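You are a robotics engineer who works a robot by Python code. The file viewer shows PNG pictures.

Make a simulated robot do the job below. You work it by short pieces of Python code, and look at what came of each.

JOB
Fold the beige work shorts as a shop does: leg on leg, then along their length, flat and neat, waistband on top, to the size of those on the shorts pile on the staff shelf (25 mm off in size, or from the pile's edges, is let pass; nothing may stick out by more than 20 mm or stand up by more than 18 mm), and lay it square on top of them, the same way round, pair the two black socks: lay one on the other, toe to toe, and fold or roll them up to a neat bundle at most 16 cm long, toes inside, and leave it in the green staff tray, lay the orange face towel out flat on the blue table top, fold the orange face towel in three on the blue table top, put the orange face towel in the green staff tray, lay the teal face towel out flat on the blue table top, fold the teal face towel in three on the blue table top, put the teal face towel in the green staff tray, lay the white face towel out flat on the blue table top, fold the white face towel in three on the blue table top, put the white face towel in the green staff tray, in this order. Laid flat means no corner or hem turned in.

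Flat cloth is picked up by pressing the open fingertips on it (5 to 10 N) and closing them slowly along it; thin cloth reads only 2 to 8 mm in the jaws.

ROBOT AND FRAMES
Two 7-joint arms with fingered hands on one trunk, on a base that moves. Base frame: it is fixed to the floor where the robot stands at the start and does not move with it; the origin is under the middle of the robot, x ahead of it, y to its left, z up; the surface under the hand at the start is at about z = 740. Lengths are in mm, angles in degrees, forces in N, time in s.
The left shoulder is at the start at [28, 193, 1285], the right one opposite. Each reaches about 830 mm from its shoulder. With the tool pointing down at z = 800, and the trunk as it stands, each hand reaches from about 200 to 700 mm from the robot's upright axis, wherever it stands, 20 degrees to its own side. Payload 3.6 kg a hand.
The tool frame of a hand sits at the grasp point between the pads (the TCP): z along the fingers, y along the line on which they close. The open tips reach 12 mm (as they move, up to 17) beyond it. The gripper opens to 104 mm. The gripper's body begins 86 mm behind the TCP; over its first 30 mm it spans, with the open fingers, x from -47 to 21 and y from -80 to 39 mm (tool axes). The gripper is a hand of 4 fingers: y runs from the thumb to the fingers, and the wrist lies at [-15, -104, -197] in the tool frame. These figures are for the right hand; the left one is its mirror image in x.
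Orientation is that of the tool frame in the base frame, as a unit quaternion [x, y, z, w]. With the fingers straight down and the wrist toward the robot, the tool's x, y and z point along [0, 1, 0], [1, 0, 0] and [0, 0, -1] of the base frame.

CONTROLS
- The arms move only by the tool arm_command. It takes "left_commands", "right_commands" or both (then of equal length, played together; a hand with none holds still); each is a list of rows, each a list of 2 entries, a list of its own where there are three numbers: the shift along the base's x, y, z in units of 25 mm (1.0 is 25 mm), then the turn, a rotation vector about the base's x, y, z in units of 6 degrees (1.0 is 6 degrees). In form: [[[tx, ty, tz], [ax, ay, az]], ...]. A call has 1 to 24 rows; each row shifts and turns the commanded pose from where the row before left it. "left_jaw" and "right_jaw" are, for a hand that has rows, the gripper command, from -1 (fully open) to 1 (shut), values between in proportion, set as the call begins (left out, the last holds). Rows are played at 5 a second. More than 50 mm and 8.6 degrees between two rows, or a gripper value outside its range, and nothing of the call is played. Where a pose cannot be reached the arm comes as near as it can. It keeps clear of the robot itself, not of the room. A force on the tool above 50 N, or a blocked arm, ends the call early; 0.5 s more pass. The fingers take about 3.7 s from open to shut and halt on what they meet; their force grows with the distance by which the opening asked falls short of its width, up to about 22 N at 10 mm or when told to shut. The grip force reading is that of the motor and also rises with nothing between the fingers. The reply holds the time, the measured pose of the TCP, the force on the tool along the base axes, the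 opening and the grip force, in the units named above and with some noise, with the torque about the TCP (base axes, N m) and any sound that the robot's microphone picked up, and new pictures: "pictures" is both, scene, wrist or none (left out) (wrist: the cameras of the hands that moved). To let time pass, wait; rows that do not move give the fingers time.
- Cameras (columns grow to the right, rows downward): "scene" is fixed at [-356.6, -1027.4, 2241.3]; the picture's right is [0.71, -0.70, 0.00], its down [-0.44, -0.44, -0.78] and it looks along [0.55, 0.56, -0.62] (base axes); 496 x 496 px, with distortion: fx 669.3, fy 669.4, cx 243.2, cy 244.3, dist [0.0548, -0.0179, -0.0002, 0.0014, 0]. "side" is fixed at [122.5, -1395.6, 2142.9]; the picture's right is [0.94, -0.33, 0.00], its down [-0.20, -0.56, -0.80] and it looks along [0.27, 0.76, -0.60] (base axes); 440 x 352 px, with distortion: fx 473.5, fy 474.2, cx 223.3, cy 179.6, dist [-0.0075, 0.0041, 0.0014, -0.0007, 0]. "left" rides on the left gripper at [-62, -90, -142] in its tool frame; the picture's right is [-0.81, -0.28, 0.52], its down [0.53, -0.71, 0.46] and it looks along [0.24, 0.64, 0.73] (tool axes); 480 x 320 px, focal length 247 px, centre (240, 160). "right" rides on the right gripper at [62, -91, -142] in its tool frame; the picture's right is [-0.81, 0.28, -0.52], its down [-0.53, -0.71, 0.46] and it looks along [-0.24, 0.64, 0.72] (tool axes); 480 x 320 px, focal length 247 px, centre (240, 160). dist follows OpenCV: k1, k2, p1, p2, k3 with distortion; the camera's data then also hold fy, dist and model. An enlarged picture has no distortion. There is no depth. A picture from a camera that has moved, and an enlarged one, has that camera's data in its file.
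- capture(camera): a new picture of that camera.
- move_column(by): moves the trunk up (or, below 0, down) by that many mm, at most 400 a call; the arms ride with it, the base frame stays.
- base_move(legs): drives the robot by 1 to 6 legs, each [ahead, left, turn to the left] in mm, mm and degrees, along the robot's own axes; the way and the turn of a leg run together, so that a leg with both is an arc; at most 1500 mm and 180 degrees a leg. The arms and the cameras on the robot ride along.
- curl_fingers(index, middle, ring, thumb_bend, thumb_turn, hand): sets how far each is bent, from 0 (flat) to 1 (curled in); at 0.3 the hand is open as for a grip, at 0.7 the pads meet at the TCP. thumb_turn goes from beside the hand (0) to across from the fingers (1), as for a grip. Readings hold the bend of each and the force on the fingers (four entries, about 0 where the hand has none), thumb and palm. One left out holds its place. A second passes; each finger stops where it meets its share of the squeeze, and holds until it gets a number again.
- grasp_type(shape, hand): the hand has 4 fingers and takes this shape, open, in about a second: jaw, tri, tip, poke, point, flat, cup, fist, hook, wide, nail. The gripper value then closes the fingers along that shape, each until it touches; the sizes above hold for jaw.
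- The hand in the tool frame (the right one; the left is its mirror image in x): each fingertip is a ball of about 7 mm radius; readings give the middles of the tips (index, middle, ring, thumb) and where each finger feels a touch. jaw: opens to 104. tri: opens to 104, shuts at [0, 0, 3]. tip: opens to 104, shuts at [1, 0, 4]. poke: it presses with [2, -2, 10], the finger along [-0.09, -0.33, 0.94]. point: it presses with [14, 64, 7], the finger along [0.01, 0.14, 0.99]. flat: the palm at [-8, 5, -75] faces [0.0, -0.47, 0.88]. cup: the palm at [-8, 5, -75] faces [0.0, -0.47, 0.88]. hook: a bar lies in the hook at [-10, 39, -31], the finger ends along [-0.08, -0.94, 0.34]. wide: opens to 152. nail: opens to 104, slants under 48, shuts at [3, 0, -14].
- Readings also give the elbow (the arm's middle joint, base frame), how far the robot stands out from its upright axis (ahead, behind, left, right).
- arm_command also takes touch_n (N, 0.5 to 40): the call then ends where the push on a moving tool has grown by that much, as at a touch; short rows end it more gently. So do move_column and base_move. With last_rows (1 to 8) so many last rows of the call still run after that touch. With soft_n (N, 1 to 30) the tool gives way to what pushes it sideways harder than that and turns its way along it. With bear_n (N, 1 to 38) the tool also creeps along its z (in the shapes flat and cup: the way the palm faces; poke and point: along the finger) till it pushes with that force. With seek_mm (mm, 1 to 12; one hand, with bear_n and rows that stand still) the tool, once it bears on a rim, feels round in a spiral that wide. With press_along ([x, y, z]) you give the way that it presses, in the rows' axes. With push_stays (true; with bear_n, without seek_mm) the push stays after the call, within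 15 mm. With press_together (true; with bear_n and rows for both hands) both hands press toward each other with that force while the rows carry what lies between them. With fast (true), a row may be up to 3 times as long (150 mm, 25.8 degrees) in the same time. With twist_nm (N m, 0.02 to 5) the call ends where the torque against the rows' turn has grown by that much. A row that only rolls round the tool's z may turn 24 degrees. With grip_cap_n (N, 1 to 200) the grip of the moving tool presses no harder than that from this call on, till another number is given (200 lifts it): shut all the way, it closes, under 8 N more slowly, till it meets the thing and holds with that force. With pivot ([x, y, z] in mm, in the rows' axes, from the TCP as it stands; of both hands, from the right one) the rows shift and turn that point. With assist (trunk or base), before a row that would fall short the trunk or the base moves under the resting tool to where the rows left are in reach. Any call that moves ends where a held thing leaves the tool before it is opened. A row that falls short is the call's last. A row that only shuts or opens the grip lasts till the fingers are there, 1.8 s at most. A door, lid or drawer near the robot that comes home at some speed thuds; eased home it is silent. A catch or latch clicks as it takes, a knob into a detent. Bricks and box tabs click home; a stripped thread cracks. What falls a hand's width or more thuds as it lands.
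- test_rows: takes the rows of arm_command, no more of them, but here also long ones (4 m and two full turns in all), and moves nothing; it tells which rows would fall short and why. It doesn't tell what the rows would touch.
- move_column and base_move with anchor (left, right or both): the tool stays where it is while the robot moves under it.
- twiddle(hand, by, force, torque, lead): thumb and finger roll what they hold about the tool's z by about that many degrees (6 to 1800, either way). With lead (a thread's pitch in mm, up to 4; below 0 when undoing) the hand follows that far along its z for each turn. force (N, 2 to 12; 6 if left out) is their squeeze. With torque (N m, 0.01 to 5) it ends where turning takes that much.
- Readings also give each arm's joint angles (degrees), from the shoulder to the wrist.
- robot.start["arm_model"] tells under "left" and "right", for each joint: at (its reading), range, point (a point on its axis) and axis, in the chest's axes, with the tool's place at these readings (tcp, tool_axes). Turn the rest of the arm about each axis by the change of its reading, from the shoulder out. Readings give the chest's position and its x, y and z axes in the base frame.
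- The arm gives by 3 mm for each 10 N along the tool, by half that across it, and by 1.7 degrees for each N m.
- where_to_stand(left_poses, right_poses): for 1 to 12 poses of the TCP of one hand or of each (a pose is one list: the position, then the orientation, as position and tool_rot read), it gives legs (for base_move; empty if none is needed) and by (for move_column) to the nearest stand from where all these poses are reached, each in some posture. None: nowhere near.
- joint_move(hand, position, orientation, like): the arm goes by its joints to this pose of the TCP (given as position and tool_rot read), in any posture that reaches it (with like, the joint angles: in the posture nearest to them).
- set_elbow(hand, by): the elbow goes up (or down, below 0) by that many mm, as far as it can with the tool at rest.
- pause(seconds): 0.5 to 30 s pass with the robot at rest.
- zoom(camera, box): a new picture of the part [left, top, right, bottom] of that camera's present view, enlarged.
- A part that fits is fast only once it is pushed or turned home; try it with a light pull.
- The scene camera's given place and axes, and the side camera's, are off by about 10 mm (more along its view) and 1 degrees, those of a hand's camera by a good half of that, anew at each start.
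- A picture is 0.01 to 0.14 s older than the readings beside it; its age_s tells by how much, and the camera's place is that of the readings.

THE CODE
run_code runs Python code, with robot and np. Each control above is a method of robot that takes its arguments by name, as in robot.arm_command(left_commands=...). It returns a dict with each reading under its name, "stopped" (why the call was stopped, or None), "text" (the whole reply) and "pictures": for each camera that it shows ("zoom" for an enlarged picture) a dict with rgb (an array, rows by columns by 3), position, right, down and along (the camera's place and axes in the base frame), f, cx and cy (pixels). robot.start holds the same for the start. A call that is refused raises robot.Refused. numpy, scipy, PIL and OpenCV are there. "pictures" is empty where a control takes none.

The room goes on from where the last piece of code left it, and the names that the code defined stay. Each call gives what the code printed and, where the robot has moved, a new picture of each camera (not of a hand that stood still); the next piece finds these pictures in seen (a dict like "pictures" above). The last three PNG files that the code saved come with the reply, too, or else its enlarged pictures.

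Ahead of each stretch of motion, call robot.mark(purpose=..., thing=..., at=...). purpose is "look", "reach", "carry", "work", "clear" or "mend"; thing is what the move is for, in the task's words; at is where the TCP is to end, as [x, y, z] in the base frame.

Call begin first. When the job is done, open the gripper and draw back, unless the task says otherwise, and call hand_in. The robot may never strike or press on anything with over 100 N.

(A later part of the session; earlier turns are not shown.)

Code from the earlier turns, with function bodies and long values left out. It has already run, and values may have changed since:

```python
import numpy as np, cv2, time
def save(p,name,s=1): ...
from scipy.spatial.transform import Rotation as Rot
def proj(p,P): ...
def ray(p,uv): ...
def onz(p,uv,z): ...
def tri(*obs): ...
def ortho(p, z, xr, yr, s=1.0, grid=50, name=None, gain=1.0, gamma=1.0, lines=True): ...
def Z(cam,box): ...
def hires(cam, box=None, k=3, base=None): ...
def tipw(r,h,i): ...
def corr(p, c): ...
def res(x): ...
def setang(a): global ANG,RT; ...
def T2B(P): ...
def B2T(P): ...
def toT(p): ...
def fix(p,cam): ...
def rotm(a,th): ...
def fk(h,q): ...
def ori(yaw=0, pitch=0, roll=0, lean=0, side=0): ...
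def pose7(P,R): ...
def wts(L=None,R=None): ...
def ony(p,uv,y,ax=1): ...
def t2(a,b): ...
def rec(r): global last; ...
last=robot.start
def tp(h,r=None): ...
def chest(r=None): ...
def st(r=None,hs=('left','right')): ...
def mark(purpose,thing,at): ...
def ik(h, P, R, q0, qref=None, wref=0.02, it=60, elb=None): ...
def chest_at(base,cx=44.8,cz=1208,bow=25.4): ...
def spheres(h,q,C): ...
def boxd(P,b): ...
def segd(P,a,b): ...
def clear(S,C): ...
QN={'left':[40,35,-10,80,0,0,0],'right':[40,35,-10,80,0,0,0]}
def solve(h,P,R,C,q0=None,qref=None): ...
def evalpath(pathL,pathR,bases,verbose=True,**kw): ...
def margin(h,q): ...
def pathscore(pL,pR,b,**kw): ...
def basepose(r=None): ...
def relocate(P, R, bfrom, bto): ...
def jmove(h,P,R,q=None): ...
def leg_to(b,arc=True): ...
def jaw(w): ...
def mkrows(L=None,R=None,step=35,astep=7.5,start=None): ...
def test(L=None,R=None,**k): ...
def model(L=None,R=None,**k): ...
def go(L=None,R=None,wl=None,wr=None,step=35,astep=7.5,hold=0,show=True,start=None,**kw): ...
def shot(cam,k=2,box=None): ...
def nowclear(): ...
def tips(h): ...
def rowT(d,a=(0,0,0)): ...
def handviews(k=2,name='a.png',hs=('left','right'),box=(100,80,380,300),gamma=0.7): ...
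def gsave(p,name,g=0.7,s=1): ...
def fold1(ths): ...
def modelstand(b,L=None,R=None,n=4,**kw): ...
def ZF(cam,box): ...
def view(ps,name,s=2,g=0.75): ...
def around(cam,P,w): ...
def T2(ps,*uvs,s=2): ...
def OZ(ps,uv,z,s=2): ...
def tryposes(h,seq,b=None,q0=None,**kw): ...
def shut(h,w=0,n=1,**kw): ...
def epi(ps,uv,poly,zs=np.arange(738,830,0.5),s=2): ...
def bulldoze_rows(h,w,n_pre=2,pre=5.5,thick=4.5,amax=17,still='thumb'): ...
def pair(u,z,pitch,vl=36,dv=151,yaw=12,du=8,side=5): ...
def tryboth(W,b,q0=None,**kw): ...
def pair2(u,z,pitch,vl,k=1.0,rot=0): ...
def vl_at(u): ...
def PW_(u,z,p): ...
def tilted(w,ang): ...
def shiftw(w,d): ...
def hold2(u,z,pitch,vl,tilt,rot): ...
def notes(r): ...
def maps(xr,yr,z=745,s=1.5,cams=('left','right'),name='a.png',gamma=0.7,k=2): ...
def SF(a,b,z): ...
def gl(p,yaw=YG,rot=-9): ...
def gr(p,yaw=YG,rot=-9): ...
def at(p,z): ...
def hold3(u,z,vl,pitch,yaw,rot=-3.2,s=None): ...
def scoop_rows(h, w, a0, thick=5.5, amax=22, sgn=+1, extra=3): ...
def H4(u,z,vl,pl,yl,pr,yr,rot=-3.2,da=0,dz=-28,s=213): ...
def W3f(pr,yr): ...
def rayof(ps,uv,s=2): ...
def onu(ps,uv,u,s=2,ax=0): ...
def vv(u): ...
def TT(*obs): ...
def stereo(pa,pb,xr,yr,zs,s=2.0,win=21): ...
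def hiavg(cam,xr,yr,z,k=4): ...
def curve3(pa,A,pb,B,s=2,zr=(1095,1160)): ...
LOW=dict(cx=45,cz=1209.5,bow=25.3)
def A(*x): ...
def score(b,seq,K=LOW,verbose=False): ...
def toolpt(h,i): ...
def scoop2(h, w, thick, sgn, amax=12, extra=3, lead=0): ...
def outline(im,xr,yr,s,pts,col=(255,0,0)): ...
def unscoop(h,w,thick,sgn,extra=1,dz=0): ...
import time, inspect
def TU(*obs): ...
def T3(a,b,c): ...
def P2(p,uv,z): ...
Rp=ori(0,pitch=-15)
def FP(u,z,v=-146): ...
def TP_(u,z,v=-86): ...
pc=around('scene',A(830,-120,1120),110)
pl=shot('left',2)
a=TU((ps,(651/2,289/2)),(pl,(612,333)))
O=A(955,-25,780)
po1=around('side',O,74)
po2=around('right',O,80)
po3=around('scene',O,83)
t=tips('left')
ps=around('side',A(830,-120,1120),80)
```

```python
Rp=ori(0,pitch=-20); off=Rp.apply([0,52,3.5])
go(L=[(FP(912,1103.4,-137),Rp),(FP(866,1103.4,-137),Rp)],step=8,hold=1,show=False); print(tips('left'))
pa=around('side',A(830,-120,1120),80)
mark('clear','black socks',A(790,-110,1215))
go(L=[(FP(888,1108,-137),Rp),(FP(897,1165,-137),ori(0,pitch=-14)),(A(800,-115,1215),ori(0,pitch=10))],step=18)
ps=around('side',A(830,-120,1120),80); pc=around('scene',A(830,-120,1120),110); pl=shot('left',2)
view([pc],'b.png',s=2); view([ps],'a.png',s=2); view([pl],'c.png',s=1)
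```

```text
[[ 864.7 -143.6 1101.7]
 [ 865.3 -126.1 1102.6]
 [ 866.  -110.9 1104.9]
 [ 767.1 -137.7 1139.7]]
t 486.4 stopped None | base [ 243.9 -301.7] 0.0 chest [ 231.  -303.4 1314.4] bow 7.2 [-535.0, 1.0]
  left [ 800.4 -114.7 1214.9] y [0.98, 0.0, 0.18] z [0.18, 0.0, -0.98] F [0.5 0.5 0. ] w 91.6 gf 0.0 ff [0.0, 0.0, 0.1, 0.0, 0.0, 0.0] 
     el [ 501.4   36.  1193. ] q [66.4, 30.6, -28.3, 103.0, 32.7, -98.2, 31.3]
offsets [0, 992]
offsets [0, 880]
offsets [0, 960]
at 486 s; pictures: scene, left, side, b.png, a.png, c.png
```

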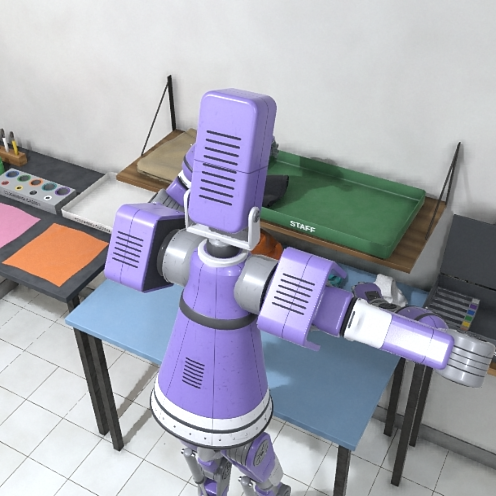

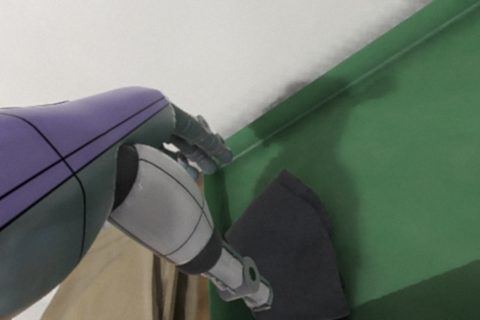

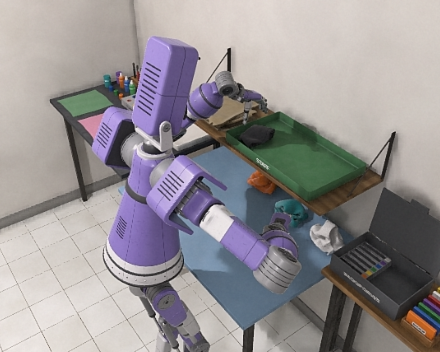

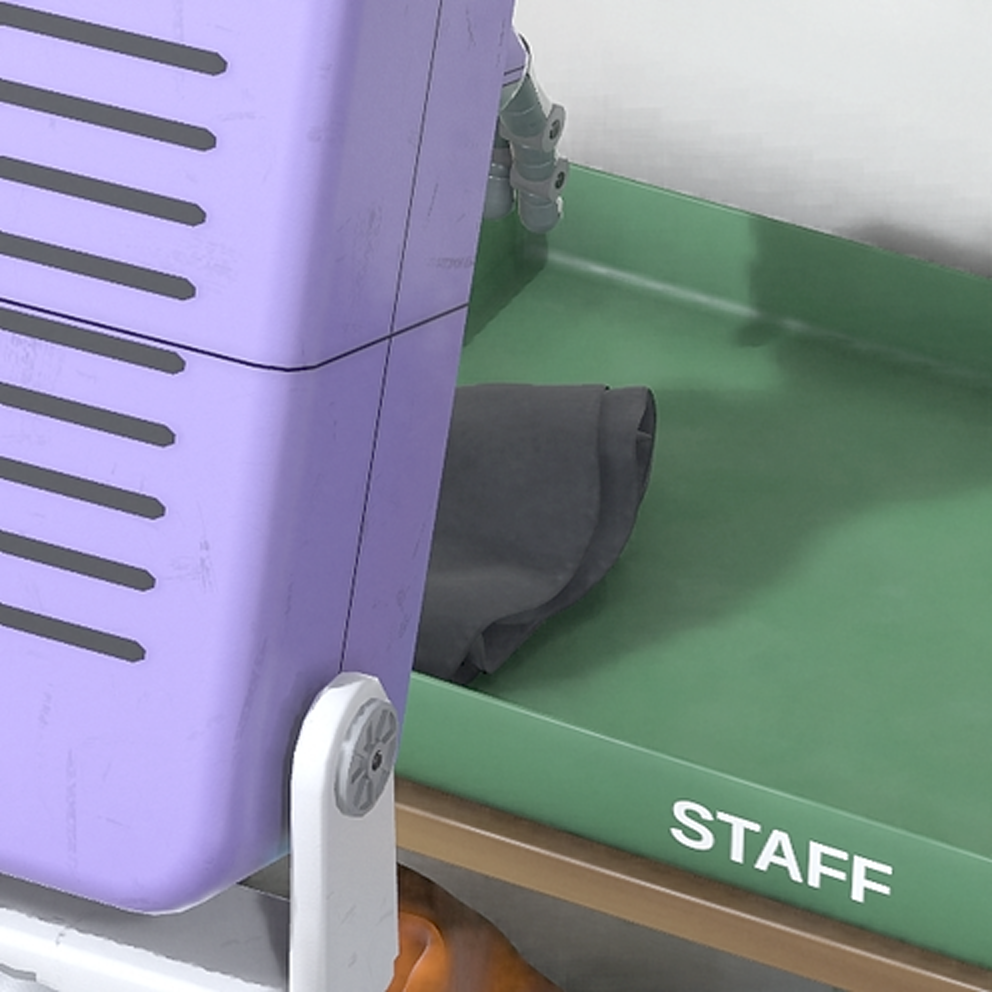

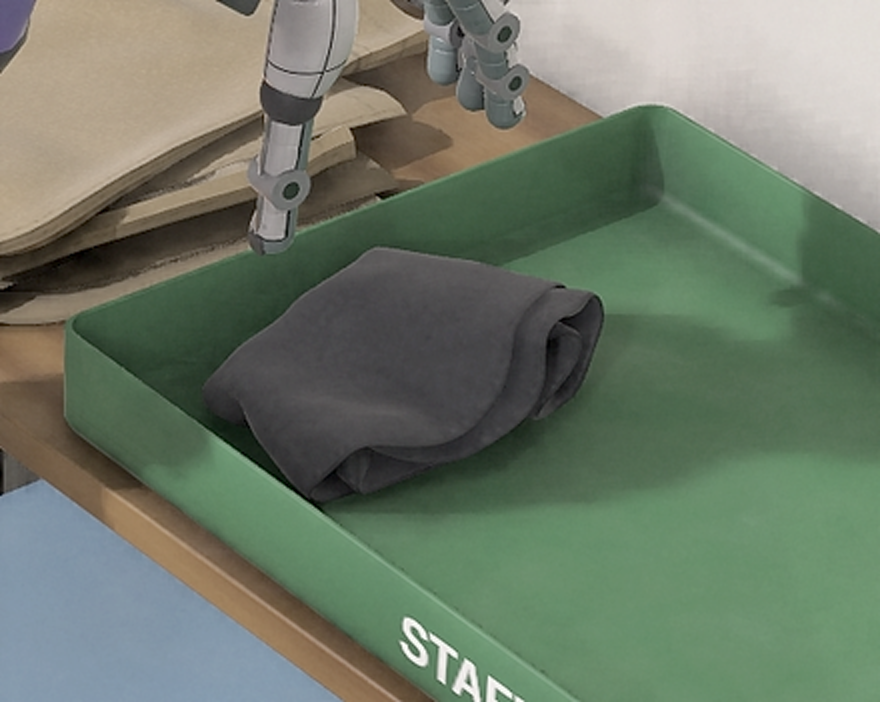

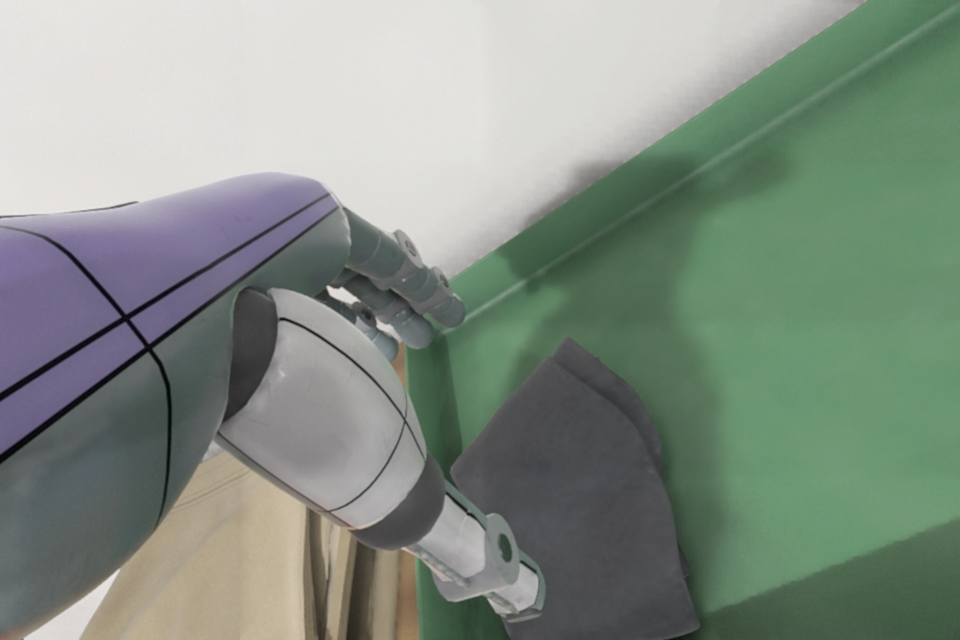

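```python
print('front R top',TU((ps,(599/2,296/2)),(pl,(568,338)),(pc,(650/2,390/2))))
print('front L',TU((ps,(378/2,247/2)),(pl,(451,470))))
print('crease R',TU((ps,(308/2,493/2)),(pl,(698,625))))
print('crease L',P2(ps,(204,390),1108),P2(ps,(204,390),1114))
```

```text
front R top (array([ 886.2, -145.1, 1138.9]), array([1.1, 2. , 1.6]))
front L (array([ 859.5,  -47.1, 1124.1]), array([0.8, 0.8]))
crease R (array([ 752.5, -135.8, 1097.8]), array([0.1, 0.1]))
crease L [ 756.  -69. 1108.] [ 750.  -76. 1114.]
at 486 s; pictures: none, as the robot has not moved
```

```python
po2=around('right',A(945,-60,765),80); view([po2],'b.png',s=2)
def wts(L=None,R=None):
    f=lambda W:[list(map(float,T2B(p)))+list(map(float,(Rot.from_euler('z',17,degrees=True)*r).as_quat())) for p,r in W]
    k={}
    if L: k['left_poses']=f(L)
    if R: k['right_poses']=f(R)
    return robot.where_to_stand(**k)['text']
print(np.round(T2B(A(1000,0,0))), last['left_tool_rot'], (Rot.from_euler('z',17,degrees=True)*tp('left')[1]).as_quat())
print(wts(R=[(A(935,-92,750),ori(45,pitch=5))]))
Cc=chest(); print(Cc[1].T@(spheres('left',np.array(last['left_joint angles']),Cc)[0][0]-Cc[0]))
```

```text
offsets [0, 960]
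[956. 292.   0.] [0.591, 0.802, 0.071, 0.052] [0.6 0.8 0.1 0.1]
legs: [[150.0, 75.0, 0.0]]
by: -200.0
[138.3 258.7 -39.1]
at 486 s; pictures: scene, side, b.png
```

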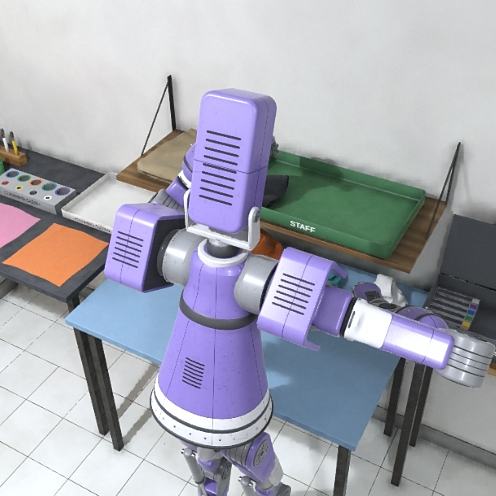

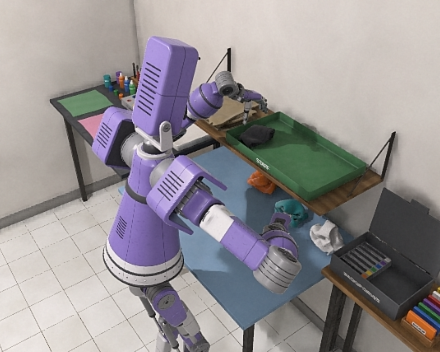

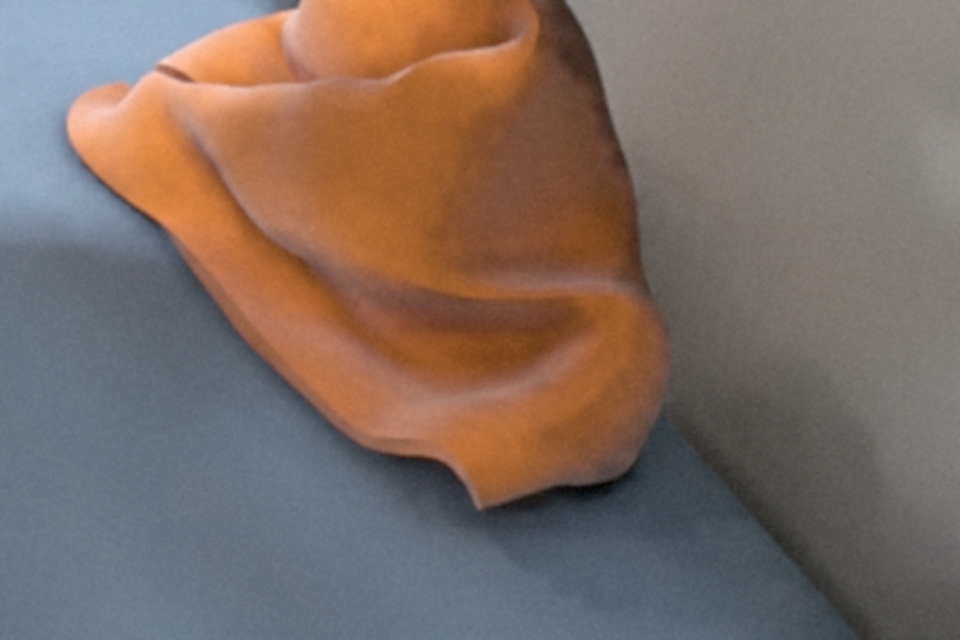

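```python
print('corner',TT((po1,(513,541)),(po2,(480,507))))
print('edge1 a',TT((po1,(480,526)),(po2,(440,457))))
print('edge2 a',P2(po1,(555,500),743),P2(po1,(590,468),743),P2(po2,(630,468),743),P2(po2,(585,486),743))
print('edge1 b',P2(po1,(445,527),743),P2(po2,(370,447),743),P2(po1,(315,440),743),P2(po2,(168,233),743))
K2=dict(cx=72,cz=1140,bow=36)
for K in (LOW,K2):
    print(K)
    tryposes('left',[(A(935,-92,750),ori(50,pitch=4)),(A(935,-92,750),ori(30,pitch=4))],[244,-302,0],np.array([70,10,-40,40,10,-60,60.]),**K)
    tryposes('right',[(A(607,-493,984-1315+K['cz']),ori(35,pitch=25))],[244,-302,0],**K)
```

```text
corner (array([ 928.4, -100.5,  743.5]), array([0.1, 0.1]))
edge1 a (array([917.5, -92.8, 751.3]), array([0.2, 0.2]))
edge2 a [960. -91. 743.] [985. -84. 743.] [990. -81. 743.] [969. -89. 743.]
edge1 b [913. -77. 743.] [911. -80. 743.] [908.  -2. 743.] [903.  -5. 743.]
{'cx': 45, 'cz': 1209.5, 'bow': 25.3}
   left [935.0, -92.0, 750.0] e 2 [81, -3, -20, 18, -27, -57, 78] (('shelf', 4, 5), 116) el [ 579.8 -135.7 1048.8]
   left [935.0, -92.0, 750.0] e 0 [69, 0, -8, 42, -23, -53, 46] (('shelf', 4, 29), 139) el [ 541.7 -113.2  993.2]

   right [607.0, -493.0, 878.0] e 2 [22, 88, -45, 137, 140, 21, -80] (('shelf', 7, 146), 145) el [ 325.7 -805.7 1168.7]

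{'cx': 72, 'cz': 1140, 'bow': 36}
   left [935.0, -92.0, 750.0] e 0 [78, -4, -6, 58, -34, -78, 58] (('shelf', 4, 61), 120) el [ 561.2 -136.2  916.1]
   left [935.0, -92.0, 750.0] e 0 [72, -1, -5, 69, -21, -71, 36] (('shelf', 4, 71), 133) el [ 540.3 -114.9  894. ]

   right [607.0, -493.0, 809.0] e 0 [3, 94, -23, 141, 129, 28, -69] (('table', 7, 111), 142) el [ 361.  -806.6 1123.4]
at 486 s; pictures: none, as the robot has not moved
```

```python
WL=[(A(715,-20,1215),ori(12,pitch=24)),(A(650,70,1165),ori(22,pitch=26)),(A(640,80,1010),ori(28,pitch=24))]
model(L=WL); tryposes('left',WL); print(test(L=WL)['text'][:100])
K3=dict(cx=60,cz=1172,bow=31)
tryposes('left',[(A(640,80,868),ori(28,pitch=24)),(A(770,-20,830),ori(35,pitch=22)),(A(900,-105,795),ori(45,pitch=10)),(A(926,-93,750),ori(45,pitch=2))],[244,-302,0],np.array([30,30,-20,120,30,-80,40.]),**K3)
```

```text
model left env (32, 'shelf', 9, 10) body 114 err 0 jm 4 q [-10.0, 38.0, 9.0, 130.0, -3.0, -67.0, 49.0]
   left [715.0, -20.0, 1215.0] e 0 [41, 35, -3, 132, 19, -102, 29] (('tray', 7, 140), 164) el [ 417.4   66.2 1113.9]
   left [650.0, 70.0, 1165.0] e 0 [16, 32, 20, 140, 16, -94, 22] (('tray', 7, 154), 126) el [ 317.4   62.8 1059.6]
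   left [640.0, 80.0, 1010.0] e 0 [-2, 12, 20, 130, -1, -66, 17] (('shelf', 7, 97), 32) el [ 228.7  -36.7 1008.2]

test 12 every row is in reach
left fingertips at the last pose, as now bent (base frame): [[628.0, 294.0, 1027.0], [616.0, 306.0, 1027.0], [604.0, 316.0, 1030.0], [555.0, 230.0, 986.0]]
every row is in reach
left fingertips at the last pose, as now bent (base frame): [[628.0, 294.0, 10
   left [640.0, 80.0, 868.0] e 0 [7, 12, 26, 142, 4, -64, 20] (('table', 3, 131), 50) el [222.7 -29.6 875.1]
   left [770.0, -20.0, 830.0] e 0 [33, -9, 7, 119, -32, -65, 22] (('table', 2, 56), 75) el [ 362.5 -155.5  854.5]
   left [900.0, -105.0, 795.0] e 0 [63, -8, -4, 74, -41, -76, 51] (('shelf', 5, 43), 132) el [ 510.2 -156.3  916.2]
   left [926.0, -93.0, 750.0] e 0 [72, -3, -6, 54, -30, -71, 55] (('shelf', 4, 46), 129) el [ 548.9 -128.6  947.3]
at 486 s; pictures: scene, side
```

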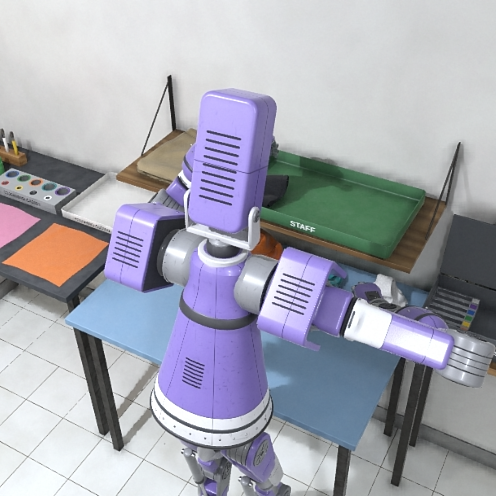

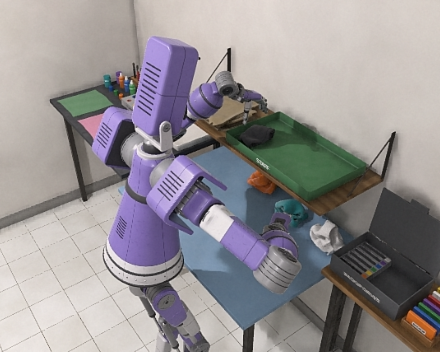

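```python
WL=[(A(715,0,1215),ori(12,pitch=22)),(A(645,120,1165),ori(24,pitch=22)),(A(640,130,995),ori(30,pitch=20))]
WR=[(A(615,-520,975),ori(35,pitch=22)),(A(625,-560,965),ori(30,pitch=18)),(A(635,-600,960),ori(20,pitch=15))]
model(L=WL,R=WR)
tryposes('left',[(A(640,130,855),ori(30,pitch=20))],[244,-302,0],np.array([0,30,10,130,0,-70,40.]),**K3)
tryposes('right',[(A(635,-600,820),ori(20,pitch=15))],[244,-302,0],**K3)
print(QN)
```

```text
model left env (30, 'shelf', 9, 11) body 108 err 0 jm 10 q [-8.0, 34.0, 17.0, 123.0, 6.0, -65.0, 38.0]
model right env (25, 'shelf', 9, 13) body 156 err 40 jm 1 q [114.0, 81.0, -146.0, 120.0, 163.0, 19.0, -85.0]
   left [640.0, 130.0, 855.0] e 0 [8, 20, 32, 135, 12, -65, 22] (('table', 3, 135), 76) el [229.4  10.1 886.9]

   right [635.0, -600.0, 820.0] e 1 [-7, 112, -21, 131, 131, 34, -43] (('table', 7, 137), 170) el [ 409.  -787.2 1231.4]

{'left': [40, 35, -10, 80, 0, 0, 0], 'right': [40, 35, -10, 80, 0, 0, 0]}
at 486 s; pictures: none, as the robot has not moved
```

```python
def jpath(h,P,R,qg,n=16,C=None):
    C=chest() if C is None else C; q0=np.array(last[h+'_joint angles']); q1,e=solve(h,P,R,C,np.array(qg,float),np.array(qg,float))
    print('q0',np.round(q0),'q1',np.round(q1),'e',round(e)); out=[]
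    for t in np.linspace(0,1,n):
        S=spheres(h,q0+(q1-q0)*t,C); cl,bd=clear(S,C); out.append((cl[2],cl[0],bd,np.round(S[0][9]).astype(int).tolist()))
    print(min(out), 'body',min(o[2] for o in out)); print([o[3] for o in out[::3]]); return q1
q1=jpath('right',A(590,-640,965),ori(10,pitch=20),[-5,35,0,125,0,-70,30])
tryposes('right',[(A(590,-640,825),ori(10,pitch=20))],[244,-302,0],q1,**K3)
q2=jpath('right',A(600,-690,965),ori(-10,pitch=20),[-5,35,0,125,0,-70,30])
tryposes('right',[(A(600,-690,825),ori(-10,pitch=20))],[244,-302,0],q2,**K3)
```

```text
q0 [ 48.  81. -82. 129. 158.  18. -92.] q1 [-35.  55.  18. 126.  34. -28.  21.] e 0
(56, 'shelf', 151, [621, -460, 1052]) body 133
[[620, -499, 1026], [619, -446, 1062], [611, -427, 1075], [612, -450, 1062], [617, -522, 1031], [603, -650, 1006]]
   right [590.0, -640.0, 825.0] e 0 [-30, 45, 32, 134, 43, -24, 8] (('table', 7, 145), 123) el [ 150.5 -726.7 1038.4]

q0 [ 48.  81. -82. 129. 158.  18. -92.] q1 [-25.  39.  20. 126.  21. -44.  27.] e 0
(31, 'shelf', 125, [649, -523, 1044]) body 116
[[620, -499, 1026], [618, -417, 1079], [611, -388, 1101], [628, -418, 1086], [649, -523, 1044], [609, -704, 1006]]
   right [600.0, -690.0, 825.0] e 0 [-15, 29, 32, 135, 29, -41, 16] (('table', 7, 155), 96) el [ 145.6 -659.1  960.9]
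at 486 s; pictures: none, as the robot has not moved
```

```python
mark('reach','orange face towel',A(926,-93,750))
go(L=WL,wl=28,step=32,show=False)
r=rec(robot.move_column(by=-135)); print(notes(r)); st()
pl=shot('left',2); view([pl],'a.png',s=1)
```

```text
[]
t 492.0 stopped None | base [ 243.9 -301.7] 0.0 chest [ 300.2 -303.6 1175.9] bow 28.3 [-400.0, 136.0]
  left [640.3 129.6 860.6] y [0.82, 0.47, 0.34] z [0.29, 0.17, -0.94] F [0.8 0.6 0.6] w 27.7 gf 0.1 ff [0.0, 0.0, 0.0, 0.0, 0.0, 0.1] 
     el [221.2  35.9 908. ] q [2.4, 25.5, 29.8, 134.2, 11.6, -65.0, 28.4]
  right [ 607.2 -493.4  850.1] y [0.75, 0.51, 0.43] z [0.35, 0.25, -0.9] F [ 0.7 -0.2  0.8] w 51.7 gf 0.1 ff [0.0, 0.1, 0.0, 0.0, 0.0, 0.0] 
     el [ 335.3 -808.4 1144. ] q [36.8, 90.0, -58.8, 139.8, 139.1, 23.6, -78.2]
offsets [0, 960]
at 492 s; pictures: scene, right, left, side, a.png
```

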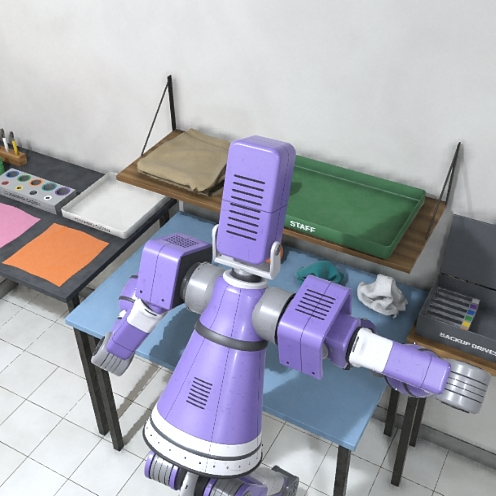

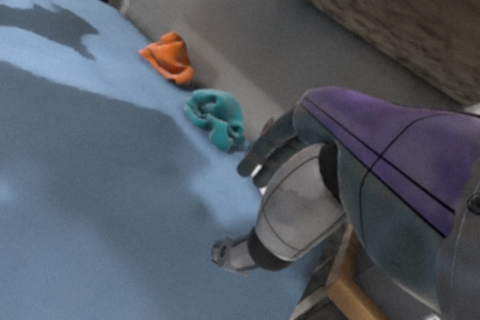

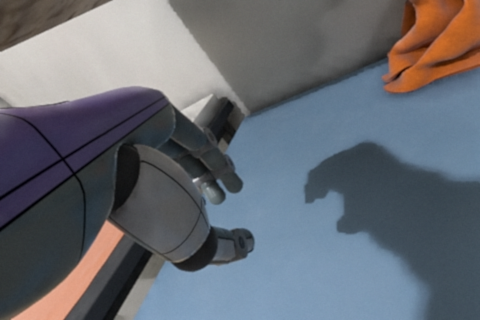

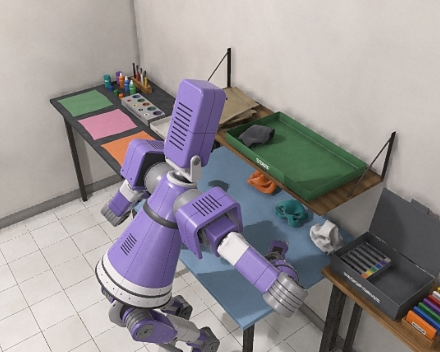

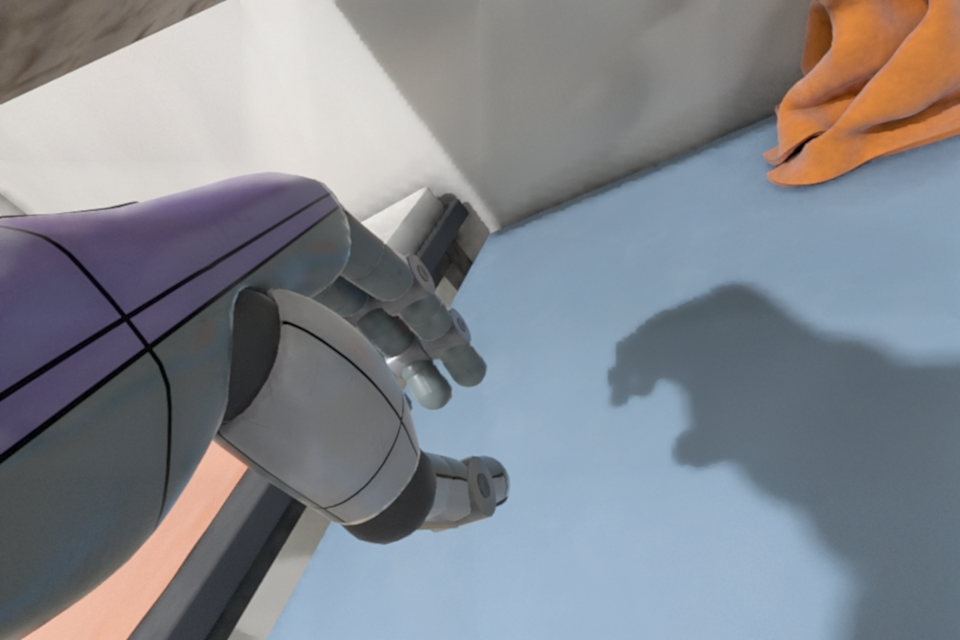

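```python
LO2=dict(cx=56,cz=1176,bow=28.3)
WL=[(A(770,30,835),ori(26,pitch=22))]; WL2=[(A(850,-70,810),ori(35,pitch=16)),(A(905,-108,785),ori(44,pitch=7))]
model(L=WL+WL2)
go(L=WL,step=32,show=False); pa=shot('left',2)
go(L=WL2,step=28); pl=shot('left',2); po1=around('side',O,74)
view([pa],'a.png',s=1); view([pl],'b.png',s=1); view([around('left',A(935,-85,750),150)],'c.png',s=2)
```

```text
model left env (42, 'shelf', 4, 10) body 92 err 0 jm 12 q [63.0, -6.0, -6.0, 69.0, -35.0, -76.0, 52.0]
t 495.8 stopped None | base [ 244.  -301.7] 0.0 chest [ 300.1 -303.8 1176. ] bow 28.3 [-400.0, 136.0]
  left [ 905.5 -107.4  784.6] y [0.72, 0.69, 0.12] z [0.09, 0.08, -0.99] F [0.6 0.6 0.7] w 27.7 gf 0.0 ff [0.0, 0.0, 0.1, 0.1, 0.0, 0.0] 
     el [534.4 -81.8 942. ] q [67.4, 8.1, -28.6, 68.3, -16.2, -82.4, 66.2]
offsets [0, 960]
offsets [0, 960]
offsets [0, 960]
at 496 s; pictures: scene, left, side, a.png, b.png, c.png
```

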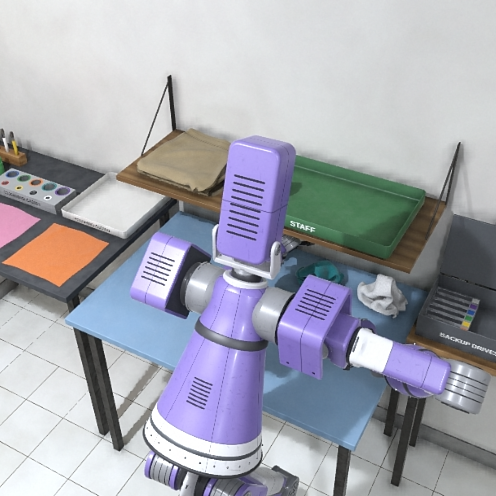

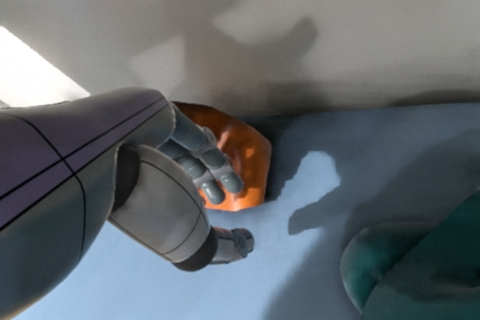

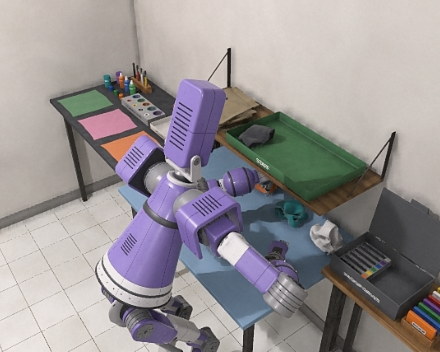

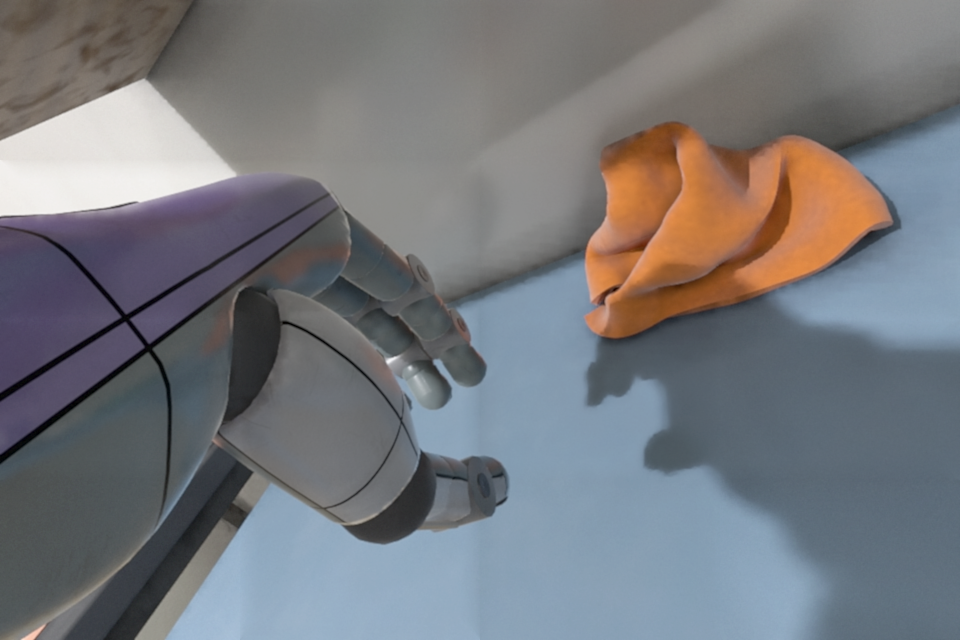

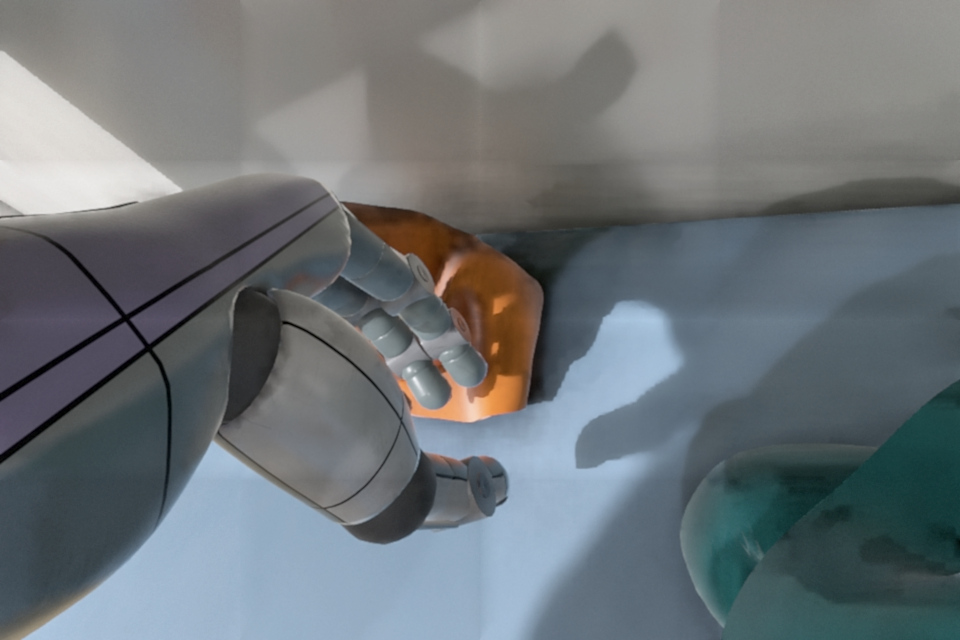

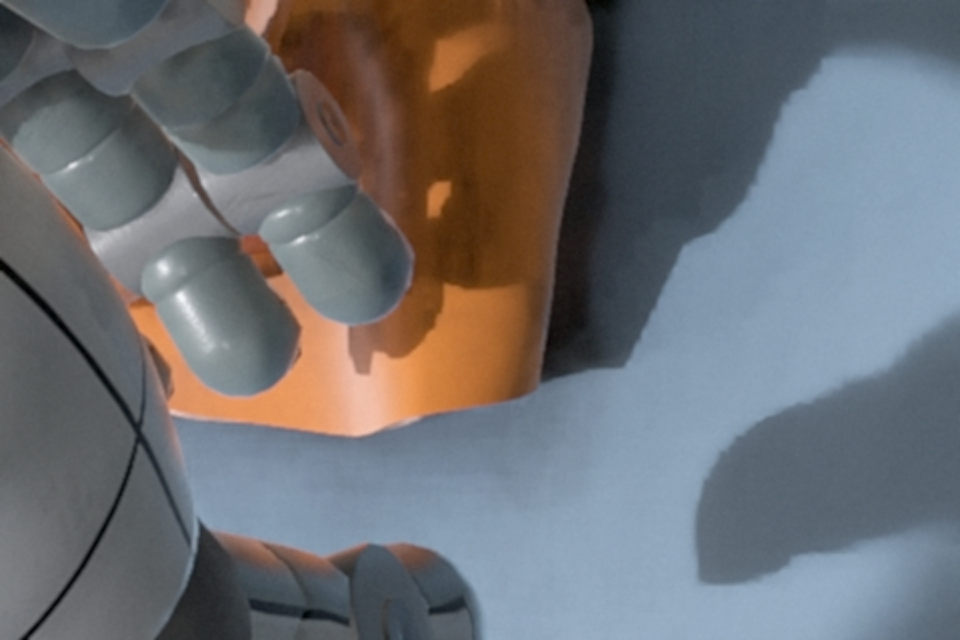

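```python
print('tip',TU((pa,(893,222)),(pl,(527,406))), np.round(onz(pl,(527,406),743.5),1))
print('hem low',np.round(onz(pl,(478,421),743),1),np.round(onz(pa,(818,271),743),1))
print('arch',TU((pa,(868,231)),(pl,(505,412))))
print('edge2',TU((pa,(878,186)),(pl,(543,290))))
ortho(pl,746,(880,1010),(-140,-20),s=5,name='a.png',grid=20); ortho(pa,746,(880,1010),(-140,-20),s=5,name='b.png',grid=20);
print(tips('left'))
```

```text
tip (array([ 926.1, -102.9,  754.7]), array([0.8, 0.8])) [930.2 -93.6 743.5]
hem low [917.8 -70.7 743. ] [919.1 -69.7 743. ]
arch (array([921.6, -93.7, 756.1]), array([0.3, 0.3]))
edge2 (array([970.5, -99.6, 758.9]), array([11., 11.]))
[[ 924.8  -97.2  783.9]
 [ 913.   -85.2  783.8]
 [ 902.1  -72.4  785.9]
 [ 889.  -122.   779.2]]
at 496 s; pictures: a.png, b.png
```

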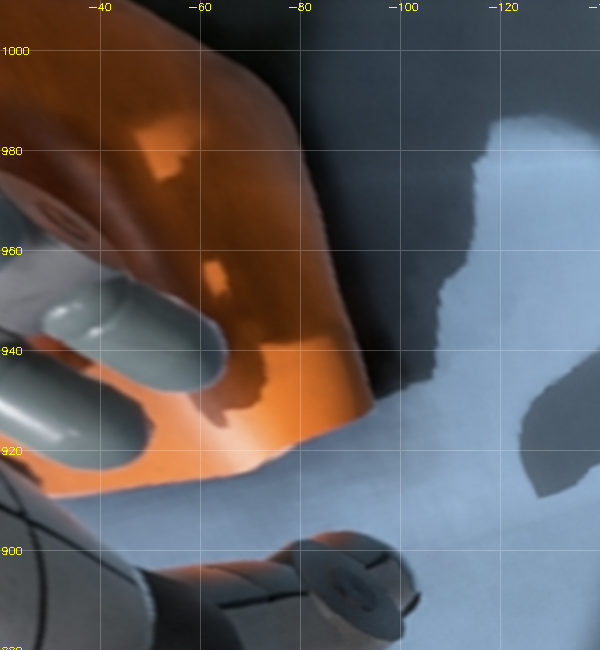

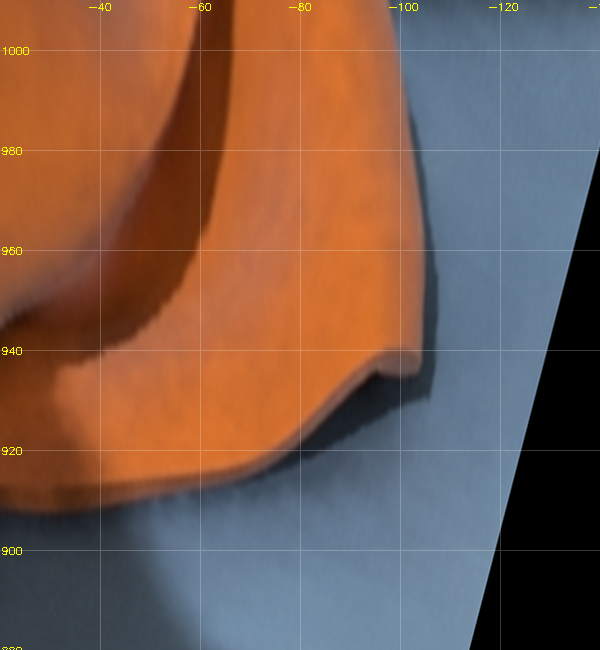

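```python
Rg=ori(42,pitch=38); offt=Rg.apply([0,-21.5,2.5])
WL=[(A(903,-109,756)-offt,Rg),(A(907,-106,749.3)-offt,Rg),(A(927,-89,749.3)-offt,Rg)]
model(L=WL,step=12)
go(L=WL[:2],step=12,show=False)
r=go(L=WL[2:],step=7,hold=1,touch_n=6); print(tips('left'))
pl=shot('left',2); view([pl],'a.png',s=1); view([around('left',A(935,-85,755),150)],'b.png',s=2); view([around('right',A(935,-85,765),80)],'c.png',s=2)
```

```text
model left env (21, 'table', 10, 5) body 152 err 0 jm 31 q [65.0, 8.0, -43.0, 54.0, -48.0, -68.0, 95.0]
['left_touch: [-, -, -, [-2.8, -25.0, 12.4]]']
['left_touch: [-, -, -, [-4.0, -25.1, 12.3]]']
t 498.9 stopped None | base [ 243.9 -301.7] 0.0 chest [ 299.9 -303.7 1176. ] bow 28.3 [-400.0, 136.0]
  left [938.6 -77.7 764.9] y [0.59, 0.53, 0.62] z [0.46, 0.41, -0.79] F [0.4 0.6 1.5] w 27.7 gf 0.1 ff [0.1, 0.1, 0.1, 0.0, 1.2, 0.0] 
     el [522.2 -87.5 930. ] q [65.1, 7.9, -42.0, 53.5, -48.5, -67.6, 94.8]
[[956.3 -70.  775.2]
 [944.9 -57.5 775.1]
 [933.5 -45.2 777.5]
 [926.2 -87.7 748.9]]
offsets [0, 960]
offsets [0, 960]
offsets [0, 960]
at 499 s; pictures: scene, left, side, a.png, b.png, c.png
```

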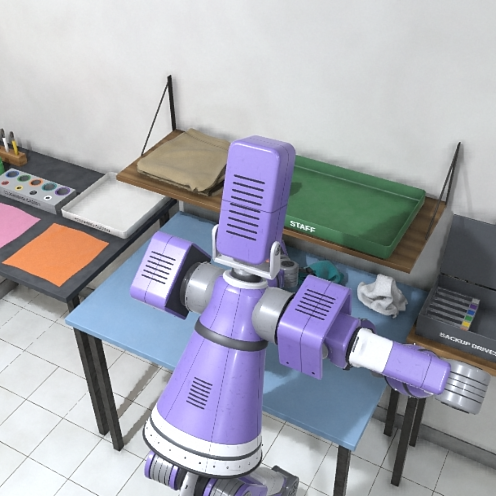

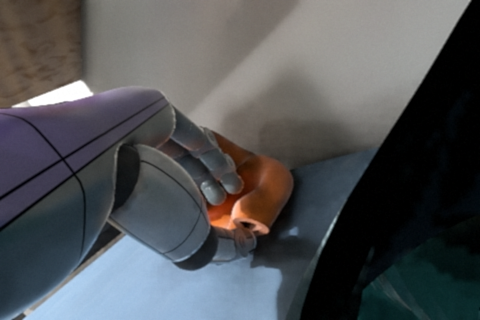

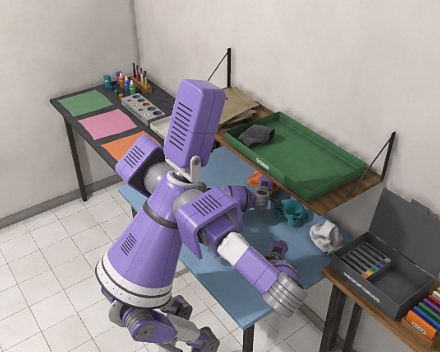

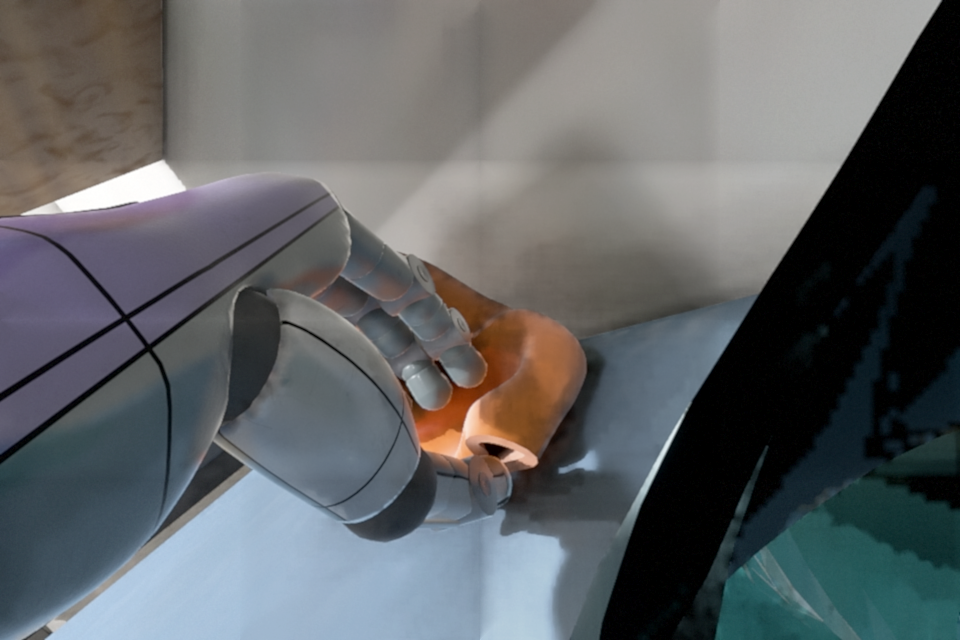

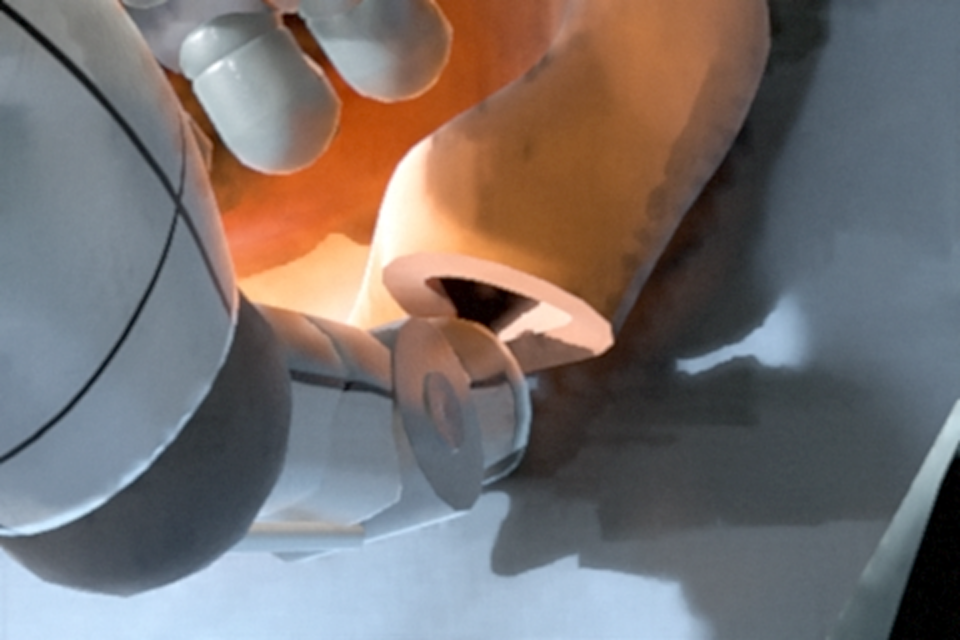

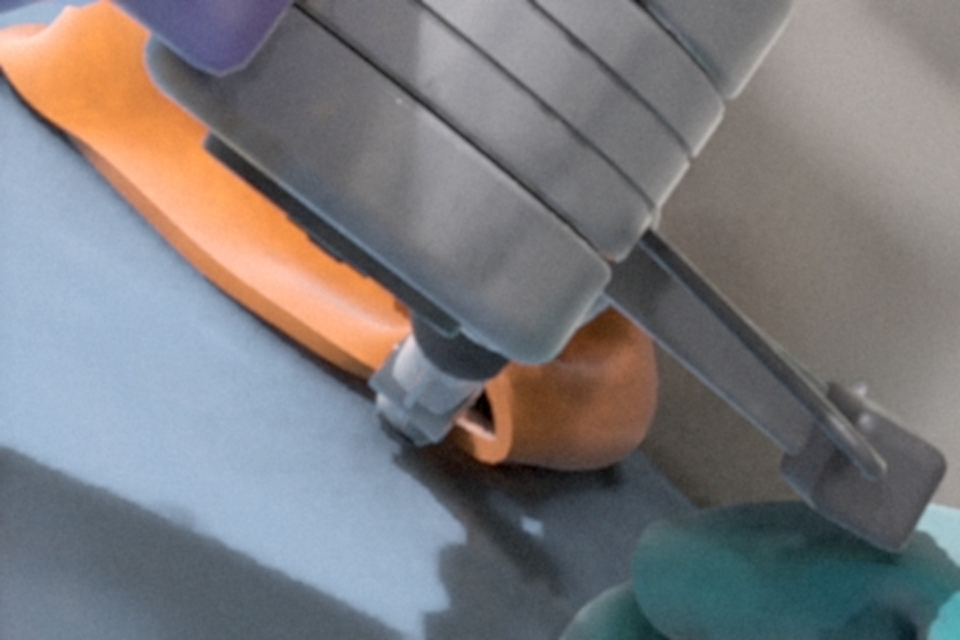

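```python
p,R=tp('left'); y=R.as_matrix()[:,1]
go(L=[(p-3*y+A(0,0,-2),R)],step=0.9,wl=0,hold=3,show=False); print(tips('left'))
mark('carry','orange face towel',A(620,-100,1150))
go(L=[(A(925,-80,785),ori(36,pitch=34)),(A(880,-75,815),ori(25,pitch=32))],step=14)
pl=shot('left',2); view([pl],'a.png',s=1); view([around('right',A(900,-60,785),130)],'b.png',s=2)
```

```text
[[946.2 -80.4 759.4]
 [930.3 -67.2 758.1]
 [917.3 -58.8 760.3]
 [932.6 -82.6 751.5]]
t 503.8 stopped None | base [ 243.9 -301.7] 0.0 chest [ 300.1 -303.4 1175.4] bow 28.3 [-400.0, 136.0]
  left [879.7 -75.5 814.9] y [0.77, 0.36, 0.52] z [0.48, 0.22, -0.85] F [0.7 0.4 0.4] w 0.0 gf 22.2 ff [0.1, 0.1, 0.0, 0.0, 0.1, 0.0] 
     el [456.4  15.2 915. ] q [52.7, 27.2, -38.6, 94.6, -27.0, -66.7, 71.6]
offsets [0, 960]
offsets [0, 960]
at 504 s; pictures: scene, left, side, a.png, b.png
```

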